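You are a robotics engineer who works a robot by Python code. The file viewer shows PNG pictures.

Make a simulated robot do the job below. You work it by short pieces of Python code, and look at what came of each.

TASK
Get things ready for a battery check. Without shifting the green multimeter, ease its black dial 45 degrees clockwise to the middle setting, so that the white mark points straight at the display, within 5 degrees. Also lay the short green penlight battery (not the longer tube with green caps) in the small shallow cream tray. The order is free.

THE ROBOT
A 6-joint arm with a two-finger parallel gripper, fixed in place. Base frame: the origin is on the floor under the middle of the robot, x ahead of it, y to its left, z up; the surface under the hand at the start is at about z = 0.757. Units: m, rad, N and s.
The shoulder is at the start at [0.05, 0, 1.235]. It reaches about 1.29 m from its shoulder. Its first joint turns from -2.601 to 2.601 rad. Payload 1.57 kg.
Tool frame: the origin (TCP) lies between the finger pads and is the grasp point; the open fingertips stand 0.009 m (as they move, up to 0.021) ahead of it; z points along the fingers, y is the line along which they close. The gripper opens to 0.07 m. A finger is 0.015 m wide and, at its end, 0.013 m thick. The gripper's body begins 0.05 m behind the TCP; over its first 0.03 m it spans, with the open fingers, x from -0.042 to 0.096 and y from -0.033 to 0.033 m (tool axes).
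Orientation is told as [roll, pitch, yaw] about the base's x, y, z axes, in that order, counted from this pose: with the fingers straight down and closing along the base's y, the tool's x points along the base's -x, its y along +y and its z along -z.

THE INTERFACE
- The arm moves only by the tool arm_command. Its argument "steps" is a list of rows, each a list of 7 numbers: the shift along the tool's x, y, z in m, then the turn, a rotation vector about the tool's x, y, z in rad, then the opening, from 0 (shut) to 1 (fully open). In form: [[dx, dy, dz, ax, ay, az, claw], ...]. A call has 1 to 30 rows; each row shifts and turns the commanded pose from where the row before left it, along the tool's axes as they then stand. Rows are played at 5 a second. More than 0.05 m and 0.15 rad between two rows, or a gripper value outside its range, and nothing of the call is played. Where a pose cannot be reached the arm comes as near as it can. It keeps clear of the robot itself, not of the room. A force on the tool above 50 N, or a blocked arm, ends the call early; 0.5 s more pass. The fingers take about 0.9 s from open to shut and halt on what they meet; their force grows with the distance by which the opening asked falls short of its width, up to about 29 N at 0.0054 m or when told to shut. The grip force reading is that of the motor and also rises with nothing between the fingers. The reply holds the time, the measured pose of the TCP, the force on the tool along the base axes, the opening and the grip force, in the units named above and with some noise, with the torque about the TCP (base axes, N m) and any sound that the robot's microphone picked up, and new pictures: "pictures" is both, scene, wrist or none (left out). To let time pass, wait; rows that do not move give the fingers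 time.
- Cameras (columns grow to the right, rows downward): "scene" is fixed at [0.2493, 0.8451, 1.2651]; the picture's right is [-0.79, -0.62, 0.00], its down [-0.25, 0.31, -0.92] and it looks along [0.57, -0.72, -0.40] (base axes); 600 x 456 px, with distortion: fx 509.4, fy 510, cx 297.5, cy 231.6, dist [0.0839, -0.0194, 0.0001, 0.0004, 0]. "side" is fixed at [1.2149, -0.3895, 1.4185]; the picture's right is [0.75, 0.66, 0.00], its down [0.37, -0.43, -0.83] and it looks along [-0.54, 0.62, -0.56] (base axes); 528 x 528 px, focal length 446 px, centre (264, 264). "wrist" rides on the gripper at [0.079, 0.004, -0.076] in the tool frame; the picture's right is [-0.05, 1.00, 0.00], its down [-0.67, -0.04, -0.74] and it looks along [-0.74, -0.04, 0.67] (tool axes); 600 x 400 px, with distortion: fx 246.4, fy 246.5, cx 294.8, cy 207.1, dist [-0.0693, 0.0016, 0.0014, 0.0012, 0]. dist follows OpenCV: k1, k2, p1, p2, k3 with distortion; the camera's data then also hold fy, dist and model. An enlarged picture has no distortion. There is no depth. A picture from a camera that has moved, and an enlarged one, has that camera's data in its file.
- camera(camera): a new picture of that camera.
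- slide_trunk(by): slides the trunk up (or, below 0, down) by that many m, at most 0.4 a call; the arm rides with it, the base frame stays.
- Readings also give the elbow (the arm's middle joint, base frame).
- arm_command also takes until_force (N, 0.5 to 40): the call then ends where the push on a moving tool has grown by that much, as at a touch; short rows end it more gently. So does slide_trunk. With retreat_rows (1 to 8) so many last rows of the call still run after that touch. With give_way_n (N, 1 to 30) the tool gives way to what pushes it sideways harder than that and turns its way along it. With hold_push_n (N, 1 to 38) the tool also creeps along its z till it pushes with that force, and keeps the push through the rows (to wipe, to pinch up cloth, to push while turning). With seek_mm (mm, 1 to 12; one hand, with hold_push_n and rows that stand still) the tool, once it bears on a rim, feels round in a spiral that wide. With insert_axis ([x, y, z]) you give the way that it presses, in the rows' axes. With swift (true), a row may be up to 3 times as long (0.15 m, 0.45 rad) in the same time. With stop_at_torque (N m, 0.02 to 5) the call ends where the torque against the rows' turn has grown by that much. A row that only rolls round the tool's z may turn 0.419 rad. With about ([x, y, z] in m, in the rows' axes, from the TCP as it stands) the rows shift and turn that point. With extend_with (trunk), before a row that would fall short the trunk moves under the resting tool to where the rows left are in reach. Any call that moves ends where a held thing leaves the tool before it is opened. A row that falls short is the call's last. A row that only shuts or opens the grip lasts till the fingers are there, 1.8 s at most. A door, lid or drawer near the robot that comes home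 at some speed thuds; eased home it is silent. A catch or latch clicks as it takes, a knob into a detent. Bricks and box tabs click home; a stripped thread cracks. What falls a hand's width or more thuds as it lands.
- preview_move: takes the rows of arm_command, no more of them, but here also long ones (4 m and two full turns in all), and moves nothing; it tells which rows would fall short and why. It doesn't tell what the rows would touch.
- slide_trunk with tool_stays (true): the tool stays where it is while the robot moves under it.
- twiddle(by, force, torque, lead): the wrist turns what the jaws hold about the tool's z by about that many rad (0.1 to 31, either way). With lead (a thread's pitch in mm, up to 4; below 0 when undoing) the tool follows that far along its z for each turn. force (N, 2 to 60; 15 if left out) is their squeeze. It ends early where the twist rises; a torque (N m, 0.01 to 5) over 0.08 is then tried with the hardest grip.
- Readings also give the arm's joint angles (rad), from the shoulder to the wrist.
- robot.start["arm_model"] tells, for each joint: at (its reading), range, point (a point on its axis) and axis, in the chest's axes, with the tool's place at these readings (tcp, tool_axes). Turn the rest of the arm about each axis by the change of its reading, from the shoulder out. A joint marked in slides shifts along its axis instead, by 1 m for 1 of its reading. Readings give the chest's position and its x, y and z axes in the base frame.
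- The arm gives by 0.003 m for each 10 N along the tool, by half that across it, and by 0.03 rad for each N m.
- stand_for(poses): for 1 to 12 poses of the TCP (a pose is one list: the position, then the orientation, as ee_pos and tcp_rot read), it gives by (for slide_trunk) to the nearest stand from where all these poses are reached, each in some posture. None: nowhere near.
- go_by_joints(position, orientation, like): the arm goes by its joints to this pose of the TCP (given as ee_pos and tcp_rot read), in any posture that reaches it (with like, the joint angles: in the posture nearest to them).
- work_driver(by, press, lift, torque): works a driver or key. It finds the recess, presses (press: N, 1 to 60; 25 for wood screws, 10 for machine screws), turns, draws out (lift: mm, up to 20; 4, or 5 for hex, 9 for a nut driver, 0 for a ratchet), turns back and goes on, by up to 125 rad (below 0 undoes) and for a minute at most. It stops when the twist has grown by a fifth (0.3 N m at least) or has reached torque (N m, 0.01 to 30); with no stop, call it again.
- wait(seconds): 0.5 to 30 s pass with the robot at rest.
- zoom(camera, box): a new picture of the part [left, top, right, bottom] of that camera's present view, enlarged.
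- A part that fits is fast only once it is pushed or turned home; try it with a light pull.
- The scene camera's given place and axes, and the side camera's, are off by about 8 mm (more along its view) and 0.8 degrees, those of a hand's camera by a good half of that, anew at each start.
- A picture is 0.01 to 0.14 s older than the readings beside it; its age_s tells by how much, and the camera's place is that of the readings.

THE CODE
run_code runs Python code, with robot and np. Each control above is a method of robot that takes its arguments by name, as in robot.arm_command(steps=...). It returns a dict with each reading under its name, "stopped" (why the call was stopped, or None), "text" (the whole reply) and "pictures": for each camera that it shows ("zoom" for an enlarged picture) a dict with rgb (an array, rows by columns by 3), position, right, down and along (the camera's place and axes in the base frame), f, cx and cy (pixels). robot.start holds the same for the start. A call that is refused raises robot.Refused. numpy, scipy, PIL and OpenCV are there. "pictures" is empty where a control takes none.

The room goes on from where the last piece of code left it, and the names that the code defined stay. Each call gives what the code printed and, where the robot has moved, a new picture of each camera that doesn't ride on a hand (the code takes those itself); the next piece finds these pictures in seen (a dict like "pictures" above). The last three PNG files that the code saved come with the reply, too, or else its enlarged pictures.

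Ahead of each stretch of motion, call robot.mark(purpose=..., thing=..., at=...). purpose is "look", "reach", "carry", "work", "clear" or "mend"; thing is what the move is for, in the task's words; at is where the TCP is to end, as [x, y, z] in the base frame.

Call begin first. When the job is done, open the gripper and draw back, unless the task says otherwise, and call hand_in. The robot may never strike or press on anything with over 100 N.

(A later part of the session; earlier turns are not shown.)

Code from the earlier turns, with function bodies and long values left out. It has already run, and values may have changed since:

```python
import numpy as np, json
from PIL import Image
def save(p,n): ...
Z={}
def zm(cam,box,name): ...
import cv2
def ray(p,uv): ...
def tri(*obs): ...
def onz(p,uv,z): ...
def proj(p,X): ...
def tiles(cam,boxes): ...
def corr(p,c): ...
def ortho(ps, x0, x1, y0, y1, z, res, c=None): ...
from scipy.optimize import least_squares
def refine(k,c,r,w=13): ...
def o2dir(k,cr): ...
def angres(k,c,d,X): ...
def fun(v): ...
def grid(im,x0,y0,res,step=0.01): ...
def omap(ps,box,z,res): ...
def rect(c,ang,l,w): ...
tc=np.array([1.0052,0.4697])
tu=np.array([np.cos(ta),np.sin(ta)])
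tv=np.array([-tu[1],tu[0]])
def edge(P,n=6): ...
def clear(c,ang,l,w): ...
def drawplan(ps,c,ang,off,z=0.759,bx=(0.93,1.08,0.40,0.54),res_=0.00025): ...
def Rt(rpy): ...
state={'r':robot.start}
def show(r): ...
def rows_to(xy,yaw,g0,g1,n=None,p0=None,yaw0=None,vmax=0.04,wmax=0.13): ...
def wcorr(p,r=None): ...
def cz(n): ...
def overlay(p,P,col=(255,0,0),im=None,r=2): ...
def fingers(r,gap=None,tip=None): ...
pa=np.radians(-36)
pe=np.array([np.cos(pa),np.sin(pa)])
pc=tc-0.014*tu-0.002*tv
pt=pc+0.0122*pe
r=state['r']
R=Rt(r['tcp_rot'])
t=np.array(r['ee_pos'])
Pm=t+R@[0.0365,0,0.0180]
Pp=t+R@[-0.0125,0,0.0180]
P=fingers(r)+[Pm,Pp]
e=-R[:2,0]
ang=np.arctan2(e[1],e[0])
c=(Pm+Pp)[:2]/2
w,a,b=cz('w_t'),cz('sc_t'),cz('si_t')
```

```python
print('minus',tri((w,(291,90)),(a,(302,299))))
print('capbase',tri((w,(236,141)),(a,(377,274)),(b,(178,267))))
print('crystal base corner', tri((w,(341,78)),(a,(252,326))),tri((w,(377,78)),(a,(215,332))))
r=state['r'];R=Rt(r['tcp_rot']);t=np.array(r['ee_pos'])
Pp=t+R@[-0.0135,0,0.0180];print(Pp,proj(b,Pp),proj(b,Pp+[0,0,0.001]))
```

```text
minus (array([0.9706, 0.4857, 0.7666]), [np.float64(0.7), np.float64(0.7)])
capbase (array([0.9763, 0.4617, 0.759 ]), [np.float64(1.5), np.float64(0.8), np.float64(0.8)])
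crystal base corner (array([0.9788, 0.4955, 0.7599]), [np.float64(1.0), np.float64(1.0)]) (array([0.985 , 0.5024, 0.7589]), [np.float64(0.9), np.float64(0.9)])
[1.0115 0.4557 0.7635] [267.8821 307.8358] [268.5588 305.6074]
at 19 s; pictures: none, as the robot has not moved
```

```python
r=show(robot.slide_trunk(by=-0.0018,until_force=2.5))
robot.mark(purpose='clear',thing='short green penlight battery',at=[1.0006,0.4637,0.87])
r=show(robot.arm_command(steps=[[0,0,0,0,0,0,0.205],[0,0,0,0,0,0,0.275]]))
zm('wrist',[190,60,410,290],'w_t');zm('scene',[45,285,125,355],'sc_t');zm('side',[400,265,480,340],'si_t')
```

```text
{'clock': 20.0, 'ee_pos': [1.0009, 0.4616, 0.7815], 'tcp_rot': [-0.002, -0.002, -0.629], 'wrist_force': [0.7, 0.0, 4.2], 'ft_torque': [-0.02, -0.04, 0.01], 'finger_gap': 0.0135, 'grip_force': 17.6, 'stopped': 'the force on the tool changed by as much as was asked; the commanded pose is now the measured one'}
   joint angles: [-0.454, 0.0, 0.29, 0.29, -0.002, -1.573, 1.079]
   stopped: the force on the tool changed by as much as was asked; the commanded pose is now the measured one
{'clock': 20.8, 'ee_pos': [1.0012, 0.4617, 0.7818], 'tcp_rot': [-0.002, -0.002, -0.629], 'wrist_force': [-0.6, 0.7, 0.3], 'ft_torque': [-0.01, 0.02, -0.02], 'finger_gap': 0.0186, 'grip_force': 0.0, 'stopped': None}
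   mean force: [0.08, 0.13, 1.11]
   joint angles: [-0.454, 0.0, 0.29, 0.29, -0.002, -1.573, 1.079]
   joints allow a turn about the tool's z of: [1.92, -4.014]
w_t {'position': array([0.9401, 0.5129, 0.858 ]), 'right': array([ 0.6281,  0.7782, -0.0017]), 'down': array([ 0.519 , -0.4173,  0.746 ]), 'along': array([ 0.5797, -0.4695, -0.6659]), 'f': 408.9, 'cx': 291.0, 'cy': 255.2, 'age_s': 0.047} (396, 600, 3)
sc_t {'position': array([0.2493, 0.8451, 1.2651]), 'right': array([-0.7863, -0.6179,  0.    ]), 'down': array([-0.2452,  0.312 , -0.9179]), 'along': array([ 0.5672, -0.7217, -0.3968]), 'f': 3330.3, 'cx': 1666.3, 'cy': -342.0, 'age_s': 0.094} (453, 600, 3)
si_t {'position': array([ 1.2149, -0.3895,  1.4185]), 'right': array([0.7545, 0.6563, 0.    ]), 'down': array([ 0.3705, -0.4259, -0.8254]), 'along': array([-0.5418,  0.6228, -0.5645]), 'f': 2943.3, 'cx': -897.6, 'cy': 9.9, 'age_s': 0.066} (528, 528, 3)
at 21 s; pictures: scene, side, w_t.png, sc_t.png, si_t.png
```

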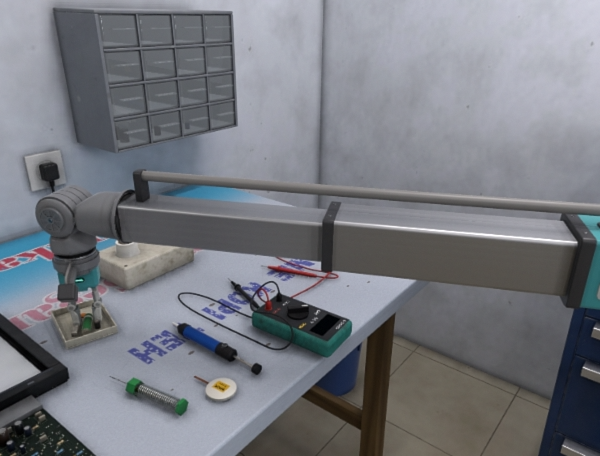

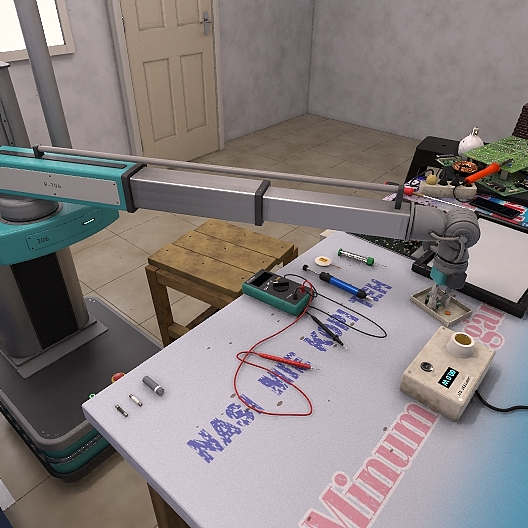

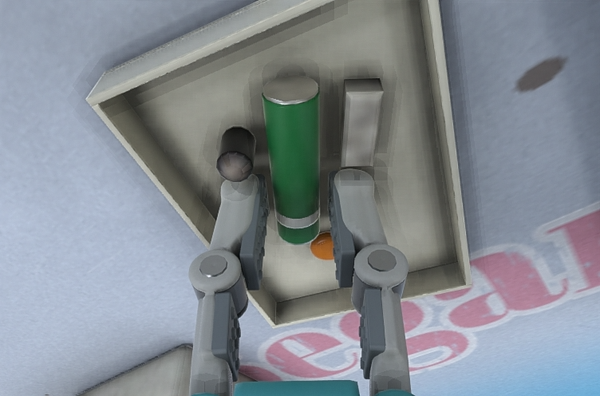

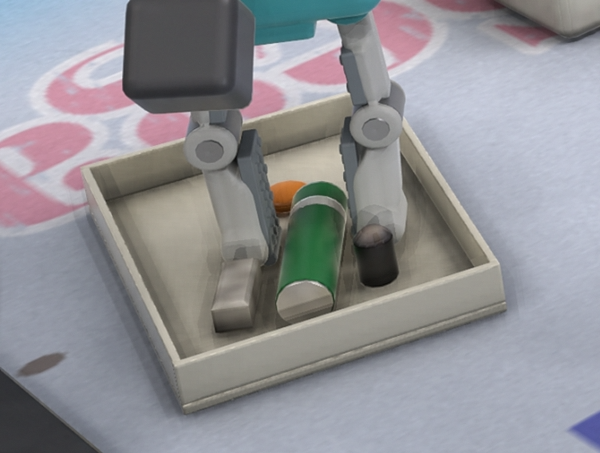

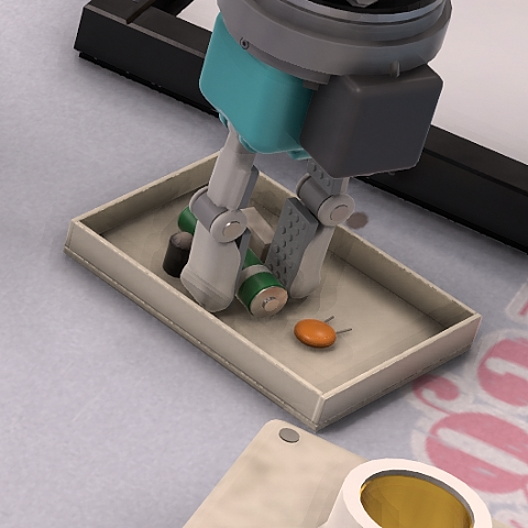

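```python
print('black apex',tri((cz('sc_mm'),(138,34)),(cz('si_mm'),(380,235))),'red apex',tri((cz('sc_mm'),(88,72)),(cz('si_mm'),(418,199))))
r=show(robot.slide_trunk(by=0.085))
dc=np.array([0.7075,0.2533]);dyaw=np.radians(50.0)
robot.mark(purpose='reach',thing='black dial of the green multimeter',at=[0.7075,0.2533,0.815])
if not r['stopped']:
    r=show(robot.arm_command(steps=rows_to(dc,dyaw,0.275,0.36,wmax=0.14)))
    if not r['stopped']: show(robot.slide_trunk(by=-0.028))
zm('wrist',[190,30,410,270],'w_d');zm('scene',[260,265,340,335],'sc_d');zm('side',[245,245,315,315],'si_d')
```

```text
black apex (array([0.771 , 0.2447, 0.8239]), [np.float64(3.2), np.float64(3.2)]) red apex (array([0.7676, 0.2737, 0.8229]), [np.float64(3.6), np.float64(3.6)])
{'clock': 22.4, 'ee_pos': [1.0021, 0.4636, 0.8682], 'tcp_rot': [-0.002, -0.002, -0.629], 'wrist_force': [0.1, 0.0, -0.6], 'ft_torque': [0.02, 0.01, -0.04], 'finger_gap': 0.0186, 'grip_force': 0.1, 'stopped': None}
   joint angles: [-0.454, 0.0, 0.29, 0.29, -0.002, -1.573, 1.079]
{'clock': 26.3, 'ee_pos': [0.7066, 0.2537, 0.8665], 'tcp_rot': [-0.003, -0.002, 0.875], 'wrist_force': [-0.3, -0.1, 0.5], 'ft_torque': [-0.01, 0.02, -0.02], 'finger_gap': 0.0247, 'grip_force': 0.1, 'stopped': None}
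   joint angles: [-0.368, 0.0, 0.112, 0.112, -0.002, -1.569, -0.506]
   joints allow a turn about the tool's z of: [3.491, -2.443]
{'clock': 27.3, 'ee_pos': [0.7059, 0.2516, 0.8406], 'tcp_rot': [-0.001, 0.0, 0.873], 'wrist_force': [0.4, 0.2, 0.2], 'ft_torque': [0.01, 0.01, 0.03], 'finger_gap': 0.0247, 'grip_force': 0.0, 'stopped': None}
   joint angles: [-0.368, 0.0, 0.112, 0.112, -0.002, -1.569, -0.506]
w_d {'position': array([0.6516, 0.1937, 0.9165]), 'right': array([-0.7309,  0.6824, -0.001 ]), 'down': array([0.454 , 0.4874, 0.7459]), 'along': array([ 0.5095,  0.5448, -0.666 ]), 'f': 387.0, 'cx': 291.6, 'cy': 295.3, 'age_s': 0.025} (396, 600, 3)
sc_d {'position': array([0.2493, 0.8451, 1.2651]), 'right': array([-0.7863, -0.6179,  0.    ]), 'down': array([-0.2452,  0.312 , -0.9179]), 'along': array([ 0.5672, -0.7217, -0.3968]), 'f': 3318.8, 'cx': 283.6, 'cy': -217.2, 'age_s': 0.073} (453, 600, 3)
si_d {'position': array([ 1.2149, -0.3895,  1.4185]), 'right': array([0.7545, 0.6563, 0.    ]), 'down': array([ 0.3705, -0.4259, -0.8254]), 'along': array([-0.5418,  0.6228, -0.5645]), 'f': 3363.7, 'cx': 143.3, 'cy': 143.3, 'age_s': 0.111} (528, 528, 3)
at 27 s; pictures: scene, side, w_d.png, sc_d.png, si_d.png
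```

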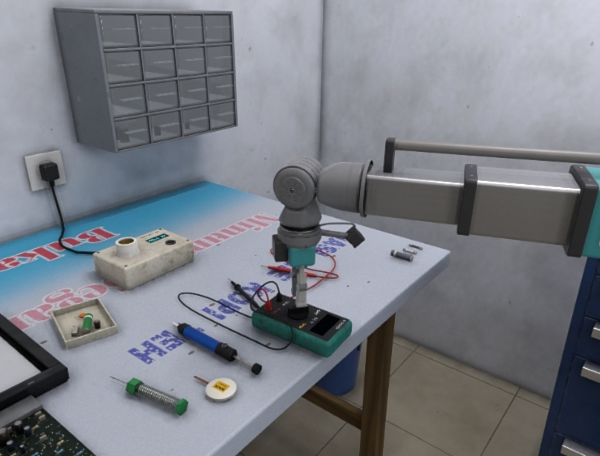

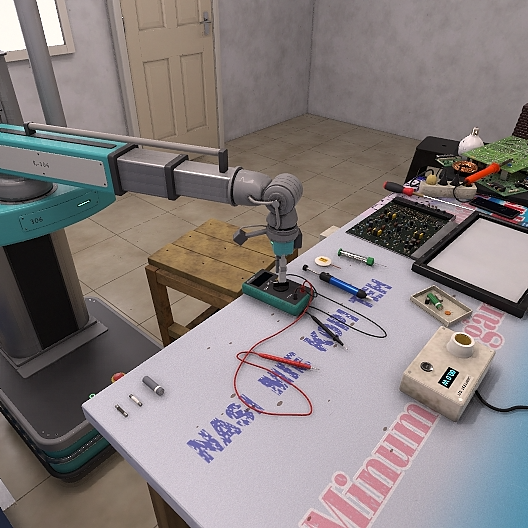

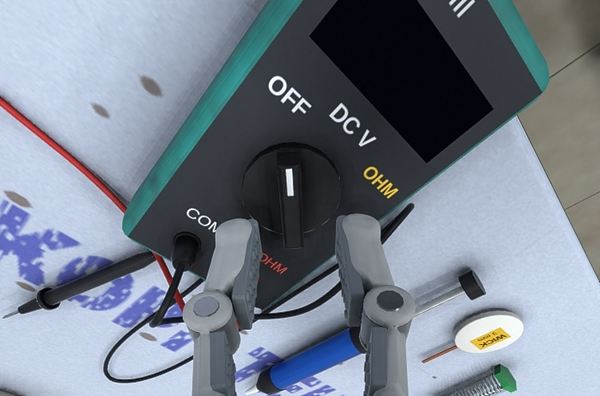

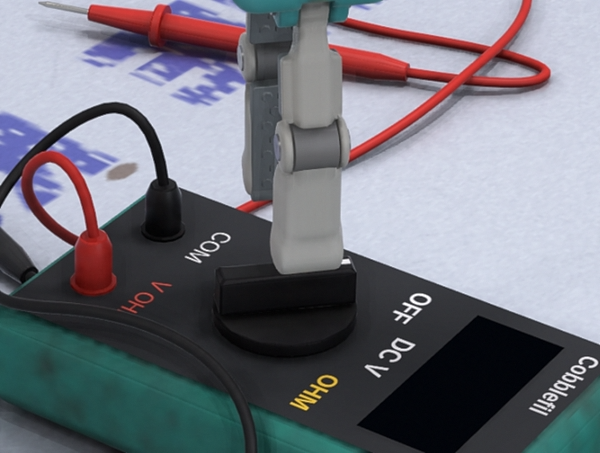

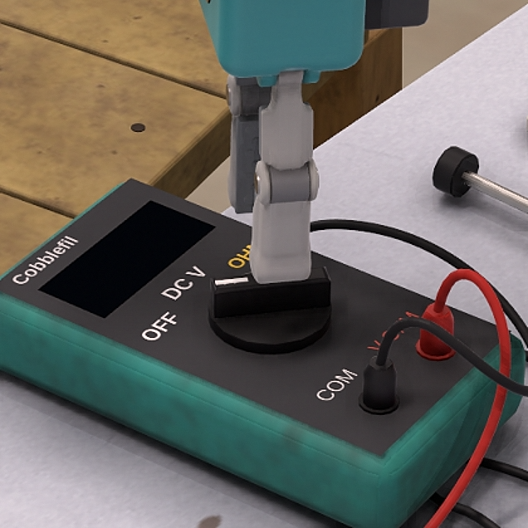

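```python
zm('wrist',[245,105,350,200],'w_dd');zm('wrist',[225,140,370,240],'w_df')
def bright(p,g=0.55):
    q=dict(p);q['rgb']=(255*(np.asarray(p['rgb'])/255.)**g).astype(np.uint8);return q
w,a,b=cz('w_dd'),cz('sc_d'),cz('si_d')
r=state['r'];R=Rt(r['tcp_rot']);t=np.array(r['ee_pos'])
Image.fromarray(cv2.resize(bright(w)['rgb'],None,fx=2,fy=2,interpolation=cv2.INTER_CUBIC)).save('a.png')
P=fingers(r)
Image.fromarray(cv2.resize(overlay(bright(a),P,r=1)[100:380,180:400],None,fx=3,fy=3,interpolation=cv2.INTER_CUBIC)).save('b.png')
Image.fromarray(cv2.resize(overlay(bright(b),P,r=1)[130:380,180:360],None,fx=3,fy=3,interpolation=cv2.INTER_CUBIC)).save('c.png')
```

```text
w_dd {'position': array([0.6516, 0.1937, 0.9165]), 'right': array([-0.7309,  0.6824, -0.001 ]), 'down': array([0.454 , 0.4874, 0.7459]), 'along': array([ 0.5095,  0.5448, -0.666 ]), 'f': 1007.1, 'cx': 289.1, 'cy': 424.6, 'age_s': 0.025} (396, 600, 3)
w_df {'position': array([0.6516, 0.1937, 0.9165]), 'right': array([-0.7309,  0.6824, -0.001 ]), 'down': array([0.454 , 0.4874, 0.7459]), 'along': array([ 0.5095,  0.5448, -0.666 ]), 'f': 966.0, 'cx': 289.6, 'cy': 266.1, 'age_s': 0.025} (396, 600, 3)
at 27 s; pictures: a.png, b.png, c.png
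```

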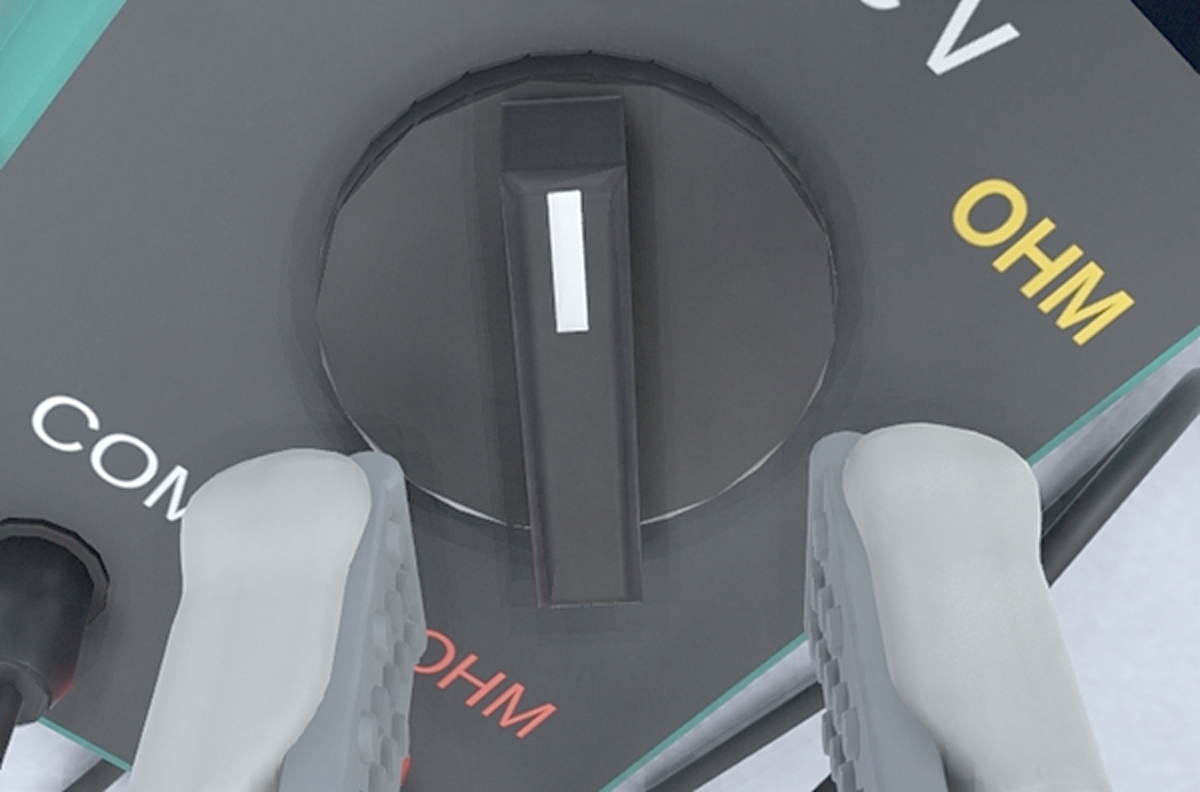

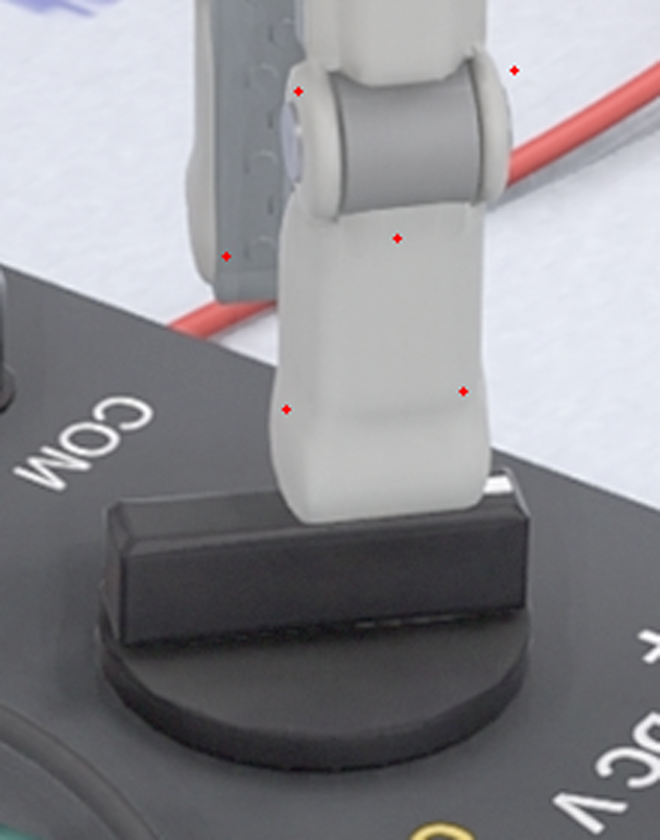

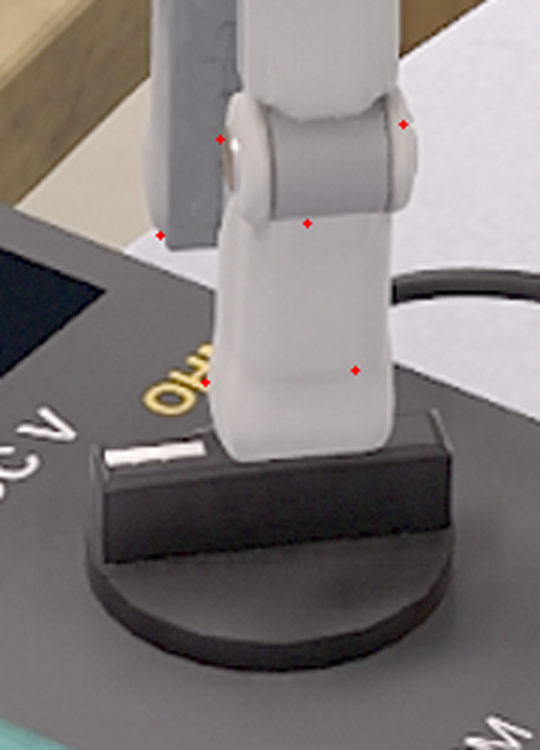

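```python
h=lambda u,v_:(u/2-0.25,v_/2-0.25)
r=state['r'];R=Rt(r['tcp_rot']);t=np.array(r['ee_pos'])
tool=lambda X:R.T@(X-t)
for zt_ in(0.803,0.8055):
    Q=np.array([tool(onz(w,h(*uv),zt_-0.001)) for uv in((502,172),(628,166),(641,602),(538,606))])
    M=np.array([tool(onz(w,h(*uv),zt_)) for uv in((547,192),(580,190),(588,331),(557,332))])
    d=(Q[0]+Q[1])/2-(Q[2]+Q[3])/2
    print(zt_,'centre',Q.mean(0),'len',np.linalg.norm(d),'ang',np.degrees(np.arctan2(d[1],d[0])),'w',Q[1]-Q[0],'mark',M.mean(0))
# pad faces, in the tool frame
for uv in((400,460),(812,445)):
    o,d=ray(w,h(*uv));o=tool(o);d=R.T@d;print('pad',o+d*(0.0075-o[0])/d[0])
w2=cz('w_d')
for uv in((206,306),(389,300)):
    o,d=ray(w2,uv);o=tool(o);d=R.T@d;print('pin',o+d*(0.009-o[0])/d[0])
# fixed cameras: the fingers' true place
fa=lambda u,v_:(180+(u-1)/3,100+(v_-1)/3);fb=lambda u,v_:(180+(u-1)/3,130+(v_-1)/3)
P=fingers(r)
ob=[(a,fa(290,140),P[2]),(a,fa(219,298),P[7]),(b,fb(229,162),P[1]),(b,fb(169,248),P[4])]
s=least_squares(lambda d:np.concatenate([proj(p,X+d)-uv for p,uv,X in ob]),np.zeros(3),x_scale=0.001);print('finger shift',s.x,R.T@s.x,s.fun)
tt=t+s.x
# the bar's foot corners and top
A1=onz(a,fa(126,643),0.792);A2=onz(a,fa(524,607),0.792);B1=onz(b,fb(104,562),0.792);B2=onz(b,fb(450,527),0.792)
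for z in(0.790,0.791,0.792,0.793):
    A1,A2,B1,B2=[onz(p,uv,z) for p,uv in((a,fa(126,643)),(a,fa(524,607)),(b,fb(104,562)),(b,fb(450,527)))]
    c=(A1+A2+B1+B2)/4;print(z,'width',(R.T@(A1+A2-B1-B2)/2)[1],'len',np.linalg.norm(A1-A2),np.linalg.norm(B1-B2),'c',c,'rel',R.T@(c-tt))
```

```text
0.803 centre [-0.002  -0.0024  0.0386] len 0.036914303389432315 ang 0.35825685313993344 w [ 0.      0.0081 -0.    ] mark [ 0.0102 -0.0024  0.0376]
0.8055 centre [-0.0002 -0.0023  0.0361] len 0.036133614496226686 ang 0.35825685313993993 w [ 0.      0.0079 -0.    ] mark [ 0.0118 -0.0023  0.0351]
pad [ 0.0075 -0.0129  0.0209]
pad [0.0075 0.0125 0.0207]
pin [ 0.009  -0.0236 -0.0158]
pin [ 0.009   0.0229 -0.0158]
finger shift [-0.0005  0.0019 -0.0034] [-0.0011  0.0016  0.0034] [-0.1242 -0.993  -0.4872  1.0494 -0.1599 -1.1201 -0.5585  1.17  ]
0.79 width -0.0012811055705120894 len 0.03529062718187669 0.03622059358168681 c [0.7077 0.2527 0.79  ] rel [-0.0009 -0.0022  0.0472]
0.791 width 0.001527465759333604 len 0.03521616673333328 0.03616300035156115 c [0.7076 0.2528 0.791 ] rel [-0.0009 -0.0021  0.0462]
0.792 width 0.004336037089179262 len 0.03514170628478995 0.03610540712143575 c [0.7075 0.2529 0.792 ] rel [-0.0009 -0.002   0.0452]
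0.793 width 0.0071446084190248706 len 0.035067245836246395 0.03604781389131009 c [0.7074 0.253  0.793 ] rel [-0.001  -0.0018  0.0442]
at 27 s; pictures: none, as the robot has not moved
```

```python
Z['sc_d0']=Z['sc_d'];Z['si_d0']=Z['si_d']
zm('scene',[245,275,360,365],'sc_ref');zm('side',[235,255,325,330],'si_ref')
show(robot.arm_command(steps=[[-0.0007,-0.0021,0,0,0,-0.003,0.36]]))
show(robot.slide_trunk(by=-0.0212,until_force=3))
zm('wrist',[245,125,350,220],'w_dd');zm('scene',[260,265,340,335],'sc_d');zm('side',[245,245,315,315],'si_d')
w,a,b=cz('w_dd'),cz('sc_d'),cz('si_d')
r=state['r'];R=Rt(r['tcp_rot']);t=np.array(r['ee_pos']);P=fingers(r)
Image.fromarray(cv2.resize(bright(w)['rgb'],None,fx=2,fy=2,interpolation=cv2.INTER_CUBIC)).save('a.png')
Image.fromarray(cv2.resize(overlay(bright(a),P,r=1)[100:380,180:400],None,fx=3,fy=3,interpolation=cv2.INTER_CUBIC)).save('b.png')
Image.fromarray(cv2.resize(overlay(bright(b),P,r=1)[130:380,180:360],None,fx=3,fy=3,interpolation=cv2.INTER_CUBIC)).save('c.png')
```

```text
sc_ref {'position': array([0.2493, 0.8451, 1.2651]), 'right': array([-0.7863, -0.6179,  0.    ]), 'down': array([-0.2452,  0.312 , -0.9179]), 'along': array([ 0.5672, -0.7217, -0.3968]), 'f': 2586.6, 'cx': 274.7, 'cy': -219.8, 'age_s': 0.073} (453, 600, 3)
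si_ref {'position': array([ 1.2149, -0.3895,  1.4185]), 'right': array([0.7545, 0.6563, 0.    ]), 'down': array([ 0.3705, -0.4259, -0.8254]), 'along': array([-0.5418,  0.6228, -0.5645]), 'f': 2616.2, 'cx': 170.1, 'cy': 96.8, 'age_s': 0.111} (528, 528, 3)
{'clock': 27.7, 'ee_pos': [0.7077, 0.2511, 0.8395], 'tcp_rot': [-0.002, -0.001, 0.875], 'wrist_force': [0.0, 0.0, -0.1], 'ft_torque': [0.0, -0.02, 0.0], 'finger_gap': 0.0247, 'grip_force': 0.0, 'stopped': None}
   joint angles: [-0.367, 0.0, 0.112, 0.112, -0.002, -1.569, -0.508]
   joints allow a turn about the tool's z of: [3.491, -2.443]
{'clock': 29.5, 'ee_pos': [0.7082, 0.2522, 0.8179], 'tcp_rot': [-0.002, -0.001, 0.875], 'wrist_force': [-0.2, -0.2, -0.1], 'ft_torque': [-0.03, 0.0, -0.01], 'finger_gap': 0.0247, 'grip_force': 0.1, 'stopped': None}
   joint angles: [-0.365, 0.0, 0.112, 0.112, -0.002, -1.569, -0.508]
w_dd {'position': array([0.6536, 0.1941, 0.893 ]), 'right': array([-0.7317,  0.6817, -0.0024]), 'down': array([0.4538, 0.4897, 0.7444]), 'along': array([ 0.5087,  0.5437, -0.6676]), 'f': 1015.5, 'cx': 288.8, 'cy': 342.4, 'age_s': 0.043} (396, 600, 3)
sc_d {'position': array([0.2493, 0.8451, 1.2651]), 'right': array([-0.7863, -0.6179,  0.    ]), 'down': array([-0.2452,  0.312 , -0.9179]), 'along': array([ 0.5672, -0.7217, -0.3968]), 'f': 3318.8, 'cx': 283.6, 'cy': -217.2, 'age_s': 0.057} (453, 600, 3)
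si_d {'position': array([ 1.2149, -0.3895,  1.4185]), 'right': array([0.7545, 0.6563, 0.    ]), 'down': array([ 0.3705, -0.4259, -0.8254]), 'along': array([-0.5418,  0.6228, -0.5645]), 'f': 3363.7, 'cx': 143.3, 'cy': 143.3, 'age_s': 0.095} (528, 528, 3)
at 30 s; pictures: scene, side, a.png, b.png, c.png
```

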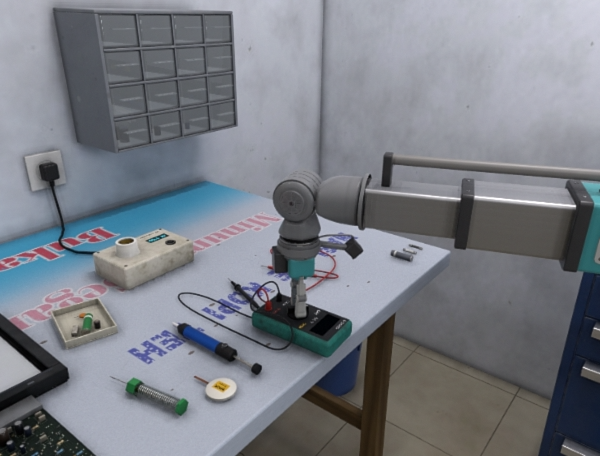

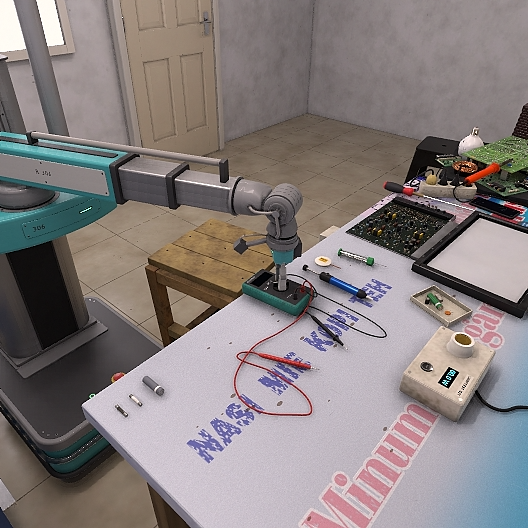

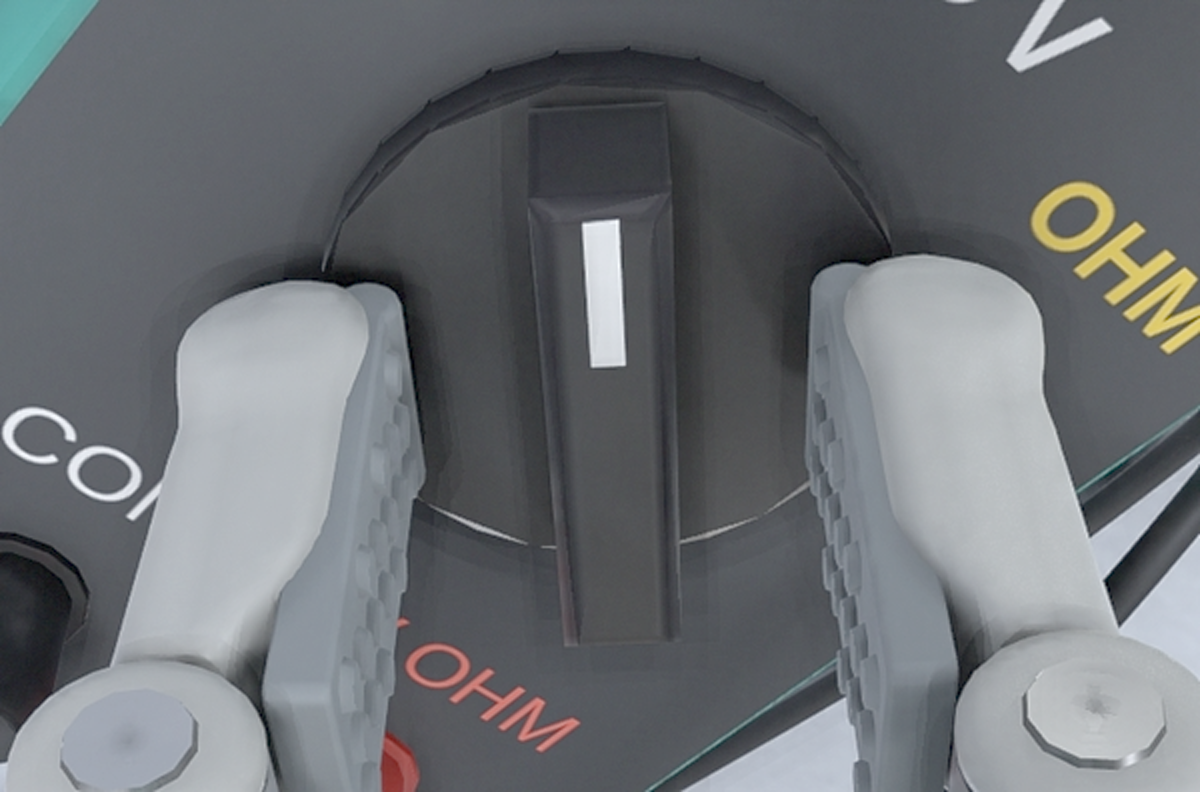

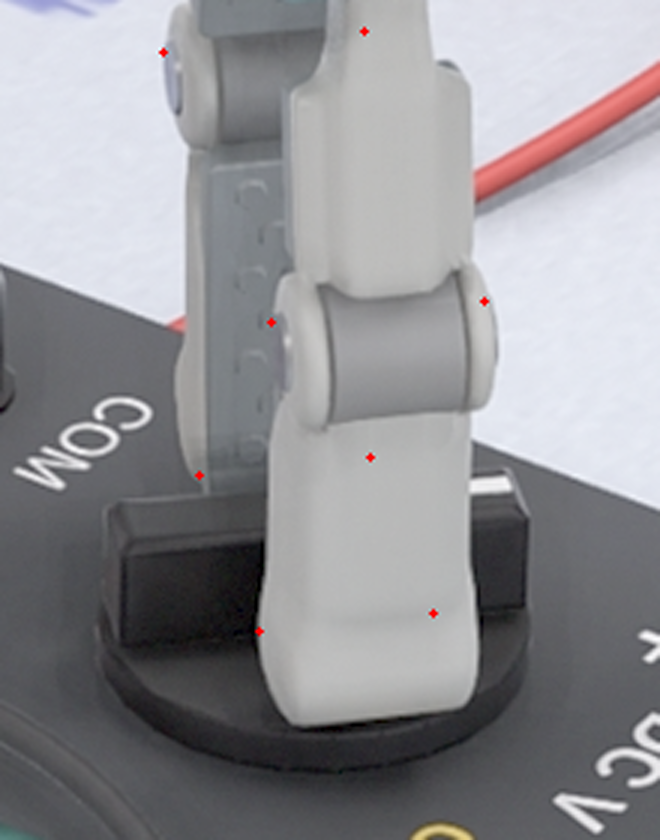

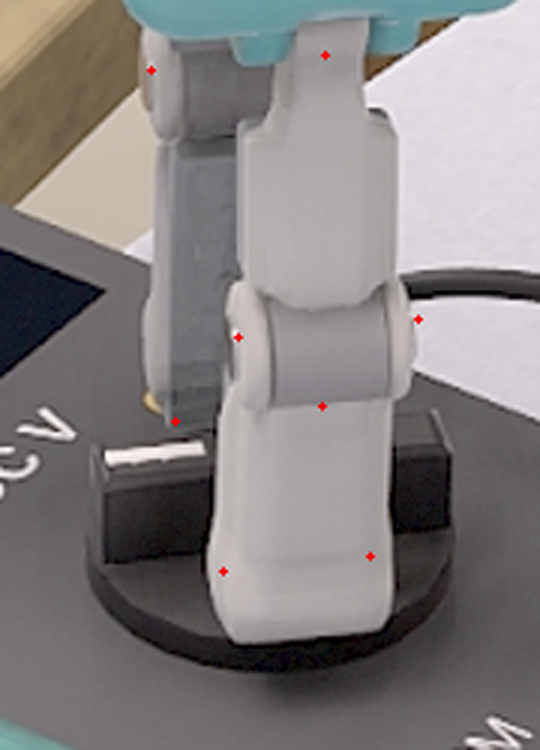

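```python
ob=[(a,fa(281,352),P[2]),(a,fa(173,82),P[3]),(b,fb(231,347),P[1]),(b,fb(169,427),P[4])]
s=least_squares(lambda d:np.concatenate([proj(p,X+d)-uv for p,uv,X in ob]),np.zeros(3),x_scale=0.001)
rel=R.T@(np.array([0.7074,0.253,0.7933])-t-s.x);print('dial centre in tool',rel)
ab=[float(np.clip(rel[0],-0.001,0.001)),0.,0.]
robot.mark(purpose='work',thing='black dial of the green multimeter',at=[0.7075,0.253,0.818])
g=0.068
r=show(robot.arm_command(steps=[[0,0,0,0,0,0,0.2],[0,0,0,0,0,0,g]]))
def shift(n0,n1,boxes):
    out=[]
    for (l,tp,rr,bt) in boxes:
        A=cv2.cvtColor(Z[n0]['rgb'],cv2.COLOR_RGB2GRAY).astype(np.float32)[tp:bt,l:rr];B=cv2.cvtColor(Z[n1]['rgb'],cv2.COLOR_RGB2GRAY).astype(np.float32)[tp:bt,l:rr]
        M=np.eye(2,3,dtype=np.float32)
        try: cc,M=cv2.findTransformECC(A,B,M,cv2.MOTION_TRANSLATION,(3,100,1e-5),None,3);out.append((round(float(M[0,2]),2),round(float(M[1,2]),2),round(cc,3)))
        except Exception as ex: out.append(None)
    return out
def check():
    for cam,box,n in(('scene',[245,275,360,365],'sc_now'),('side',[235,255,325,330],'si_now')):
        Z[n]=robot.zoom(camera=cam,box=box)['pictures']['zoom'];save(Z[n],n+'.png')
    print('scene px (0.34mm)',shift('sc_mm','sc_now',[(450,215,555,290),(90,80,210,190)]),'side px (0.38mm)',shift('si_mm','si_now',[(40,160,130,230),(295,260,385,345)]))
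check()
if np.linalg.norm(r['wrist_force'])<4:
    r=show(robot.arm_command(steps=[[0,0,0,0,0,x,g] for x in(0.03,0.05,0.06,0.06,0.06)],about=ab,stop_at_torque=0.25))
    check()
zm('wrist',[170,10,440,250],'w_d')
```

```text
dial centre in tool [-0.0005 -0.0003  0.0225]
{'clock': 30.9, 'ee_pos': [0.7083, 0.2523, 0.8181], 'tcp_rot': [-0.003, 0.0, 0.879], 'wrist_force': [0.0, 0.9, 0.9], 'ft_torque': [-0.01, -0.04, -0.04], 'finger_gap': 0.0078, 'grip_force': 22.4, 'stopped': None}
   mean force: [-0.33, 0.06, -0.03]
   joint angles: [-0.365, 0.0, 0.112, 0.112, -0.002, -1.569, -0.515]
   joints allow a turn about the tool's z of: [3.491, -2.443]
scene px (0.34mm) [(0.05, -0.51, 0.983), (-0.2, -0.07, 0.994)] side px (0.38mm) [(-0.31, 0.38, 0.981), (0.23, 0.06, 0.978)]
{'clock': 32.4, 'ee_pos': [0.7082, 0.2522, 0.8181], 'tcp_rot': [0.001, -0.003, 0.62], 'wrist_force': [-0.6, 0.1, -0.2], 'ft_torque': [0.05, -0.03, 0.03], 'finger_gap': 0.0078, 'grip_force': 22.4, 'stopped': None}
   joint angles: [-0.365, 0.0, 0.112, 0.112, 0.0, -1.569, -0.255]
   joints allow a turn about the tool's z of: [3.142, -2.618]
scene px (0.34mm) [(0.16, -0.57, 0.988), (-0.02, -0.09, 0.994)] side px (0.38mm) [(-0.3, 0.01, 0.989), (-0.22, 0.26, 0.971)]
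w_d {'position': array([0.6418, 0.21  , 0.8936]), 'right': array([-0.5363,  0.844 ,  0.0001]), 'down': array([0.5614, 0.3566, 0.7468]), 'along': array([ 0.6302,  0.4006, -0.665 ]), 'f': 377.4, 'cx': 283.0, 'cy': 328.4, 'age_s': 0.021} (396, 600, 3)
at 32 s; pictures: scene, side, sc_now.png, si_now.png, w_d.png
```

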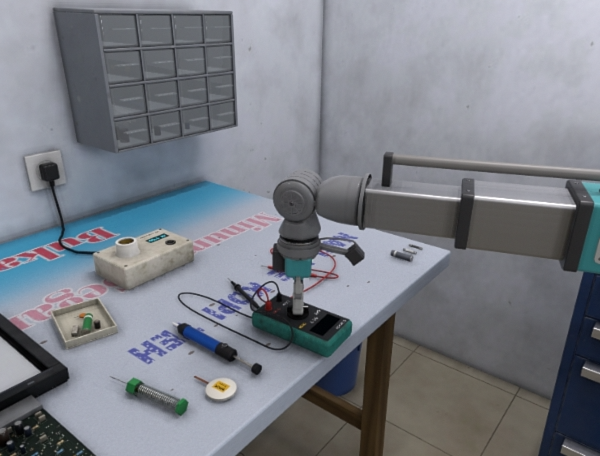

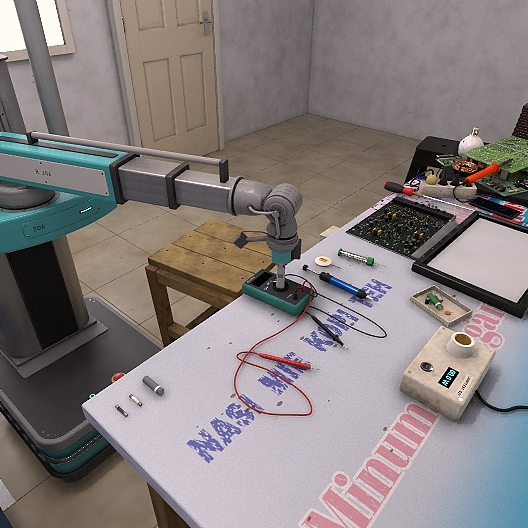

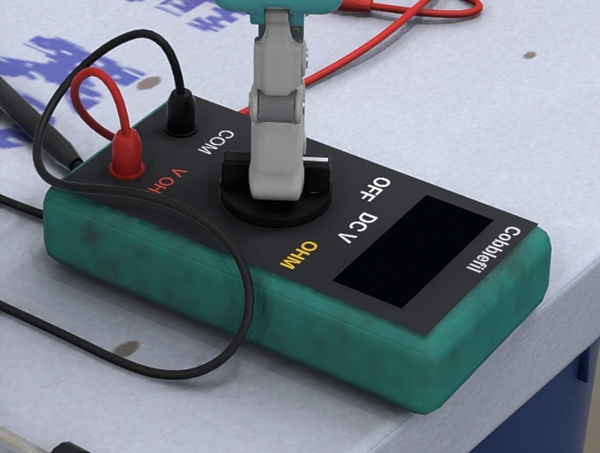

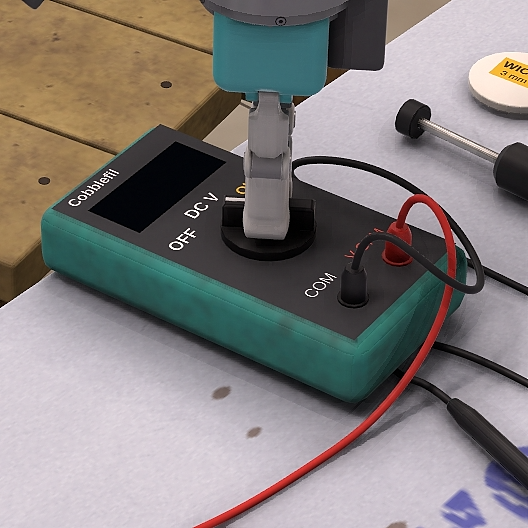

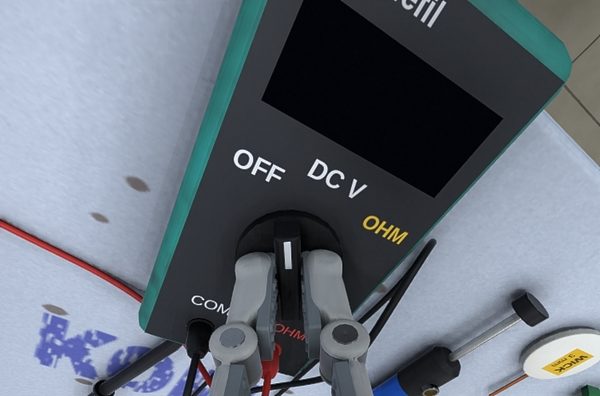

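```python
r=show(robot.arm_command(steps=[[0,0,0,0,0,x,g] for x in(0.04,0.06,0.07,0.07,0.07,0.07,0.06,0.05,0.03,0.012)],about=ab,stop_at_torque=0.25))
check()
zm('wrist',[170,10,440,250],'w_d')
```

```text
{'clock': 34.6, 'ee_pos': [0.7094, 0.2525, 0.8172], 'tcp_rot': [0.001, -0.001, 0.087], 'wrist_force': [-1.2, 0.0, 1.9], 'ft_torque': [0.05, -0.04, 0.03], 'finger_gap': 0.0078, 'grip_force': 21.9, 'stopped': None}
   joint angles: [-0.365, 0.0, 0.112, 0.112, 0.002, -1.569, 0.279]
   joints allow a turn about the tool's z of: [2.618, -3.142]
   heard: click
scene px (0.34mm) [(-1.62, -0.29, 0.833), (-1.51, -0.48, 0.985)] side px (0.38mm) [(1.2, -0.7, 0.738), (1.41, -0.32, 0.962)]
w_d {'position': array([0.6283, 0.249 , 0.895 ]), 'right': array([-0.0338,  0.9994,  0.0014]), 'down': array([0.6653, 0.0214, 0.7462]), 'along': array([ 0.7457,  0.0261, -0.6657]), 'f': 377.4, 'cx': 283.0, 'cy': 328.4, 'age_s': 0.031} (396, 600, 3)
at 35 s; pictures: scene, side, sc_now.png, si_now.png, w_d.png
```

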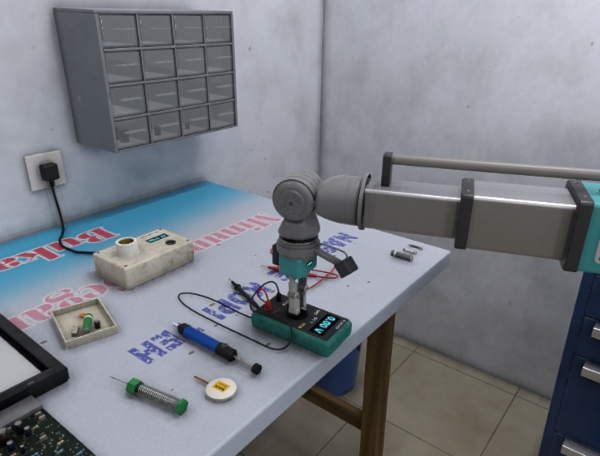

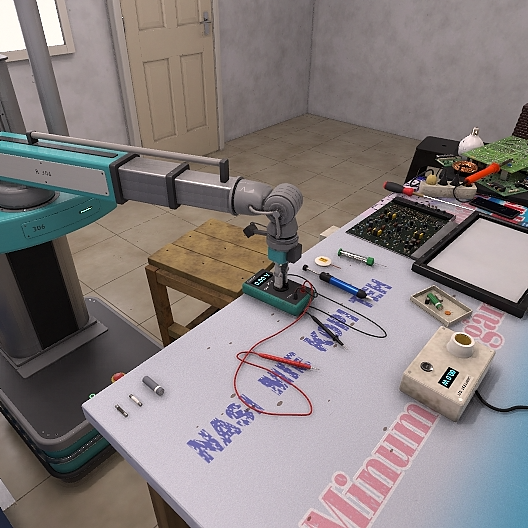

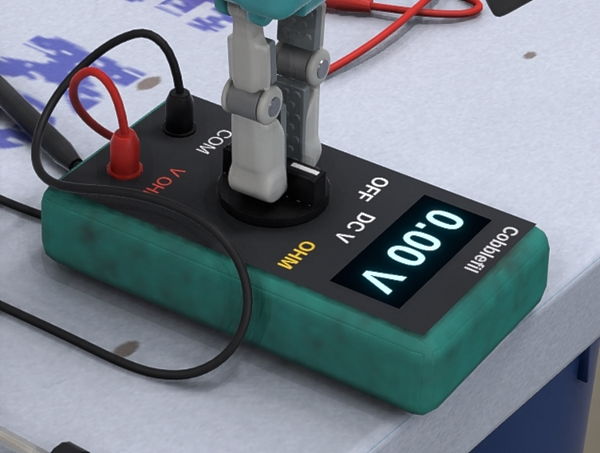

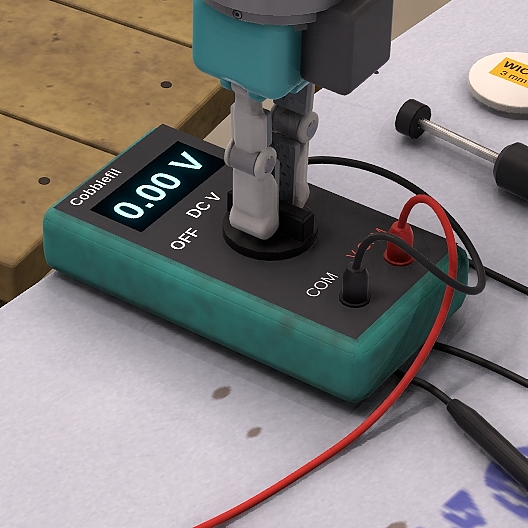

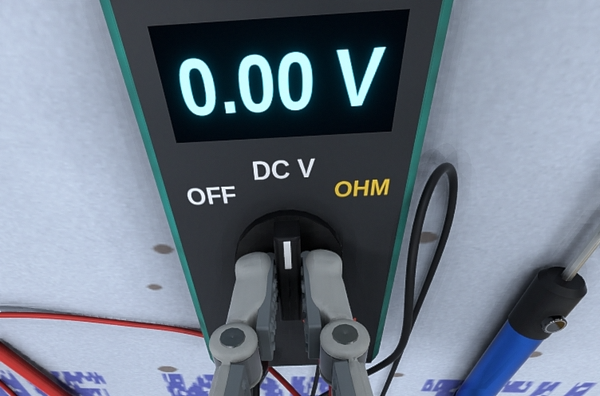

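```python
w=cz('w_d')
D=np.array([onz(w,uv,z) for uv,z in(((148,27),0.7865),((410,10),0.7865),((392,131),0.7872),((177,142),0.7872))])
ax=(D[0]+D[1]-D[2]-D[3]);print('meter axis',np.degrees(np.arctan2(-ax[1],-ax[0])),'edge',np.degrees(np.arctan2(*( (D[1]-D[0]+D[2]-D[3])[[0,1]]*[-1,1]))))
m0,m1=onz(w,(287.0,241),0.805),onz(w,(288.3,269),0.805);print('mark',np.degrees(np.arctan2((m1-m0)[1],(m1-m0)[0])))
q=state['r']['ee_pos']
robot.mark(purpose='clear',thing='black dial of the green multimeter',at=[q[0],q[1],q[2]+0.13])
show(robot.arm_command(steps=[[0,0,0,0,0,0,0.2],[0,0,0,0,0,0,0.45]]))
zm('wrist',[190,10,410,240],'w_e');we=cz('w_e')
Image.fromarray(cv2.resize(bright(we,0.7)['rgb'],None,fx=2,fy=2,interpolation=cv2.INTER_CUBIC)).save('a.png')
Image.fromarray(grid(ortho([bright(we,0.7)],0.63,0.74,0.20,0.30,0.787,0.00015),0.63,0.20,0.00015)).save('b.png')
Image.fromarray(grid(ortho([bright(we,0.7)],0.63,0.74,0.20,0.30,0.805,0.00015),0.63,0.20,0.00015)).save('c.png')
```

```text
meter axis 5.128197122778358 edge 4.840498968339501
mark 4.637545084317627
{'clock': 35.7, 'ee_pos': [0.7097, 0.2526, 0.8171], 'tcp_rot': [-0.002, 0.003, 0.086], 'wrist_force': [0.0, 0.5, -0.3], 'ft_torque': [-0.01, 0.01, -0.02], 'finger_gap': 0.0316, 'grip_force': 0.2, 'stopped': None}
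   mean force: [-0.28, -0.1, 0.37]
   joint angles: [-0.367, 0.0, 0.113, 0.113, 0.0, -1.574, 0.281]
   joints allow a turn about the tool's z of: [2.618, -3.142]
w_e {'position': array([0.6289, 0.2505, 0.8953]), 'right': array([-0.032 ,  0.9995, -0.0023]), 'down': array([0.6688, 0.0231, 0.7431]), 'along': array([ 0.7428,  0.0222, -0.6692]), 'f': 398.1, 'cx': 291.3, 'cy': 341.9, 'age_s': 0.037} (396, 600, 3)
at 36 s; pictures: scene, side, a.png, b.png, c.png
```

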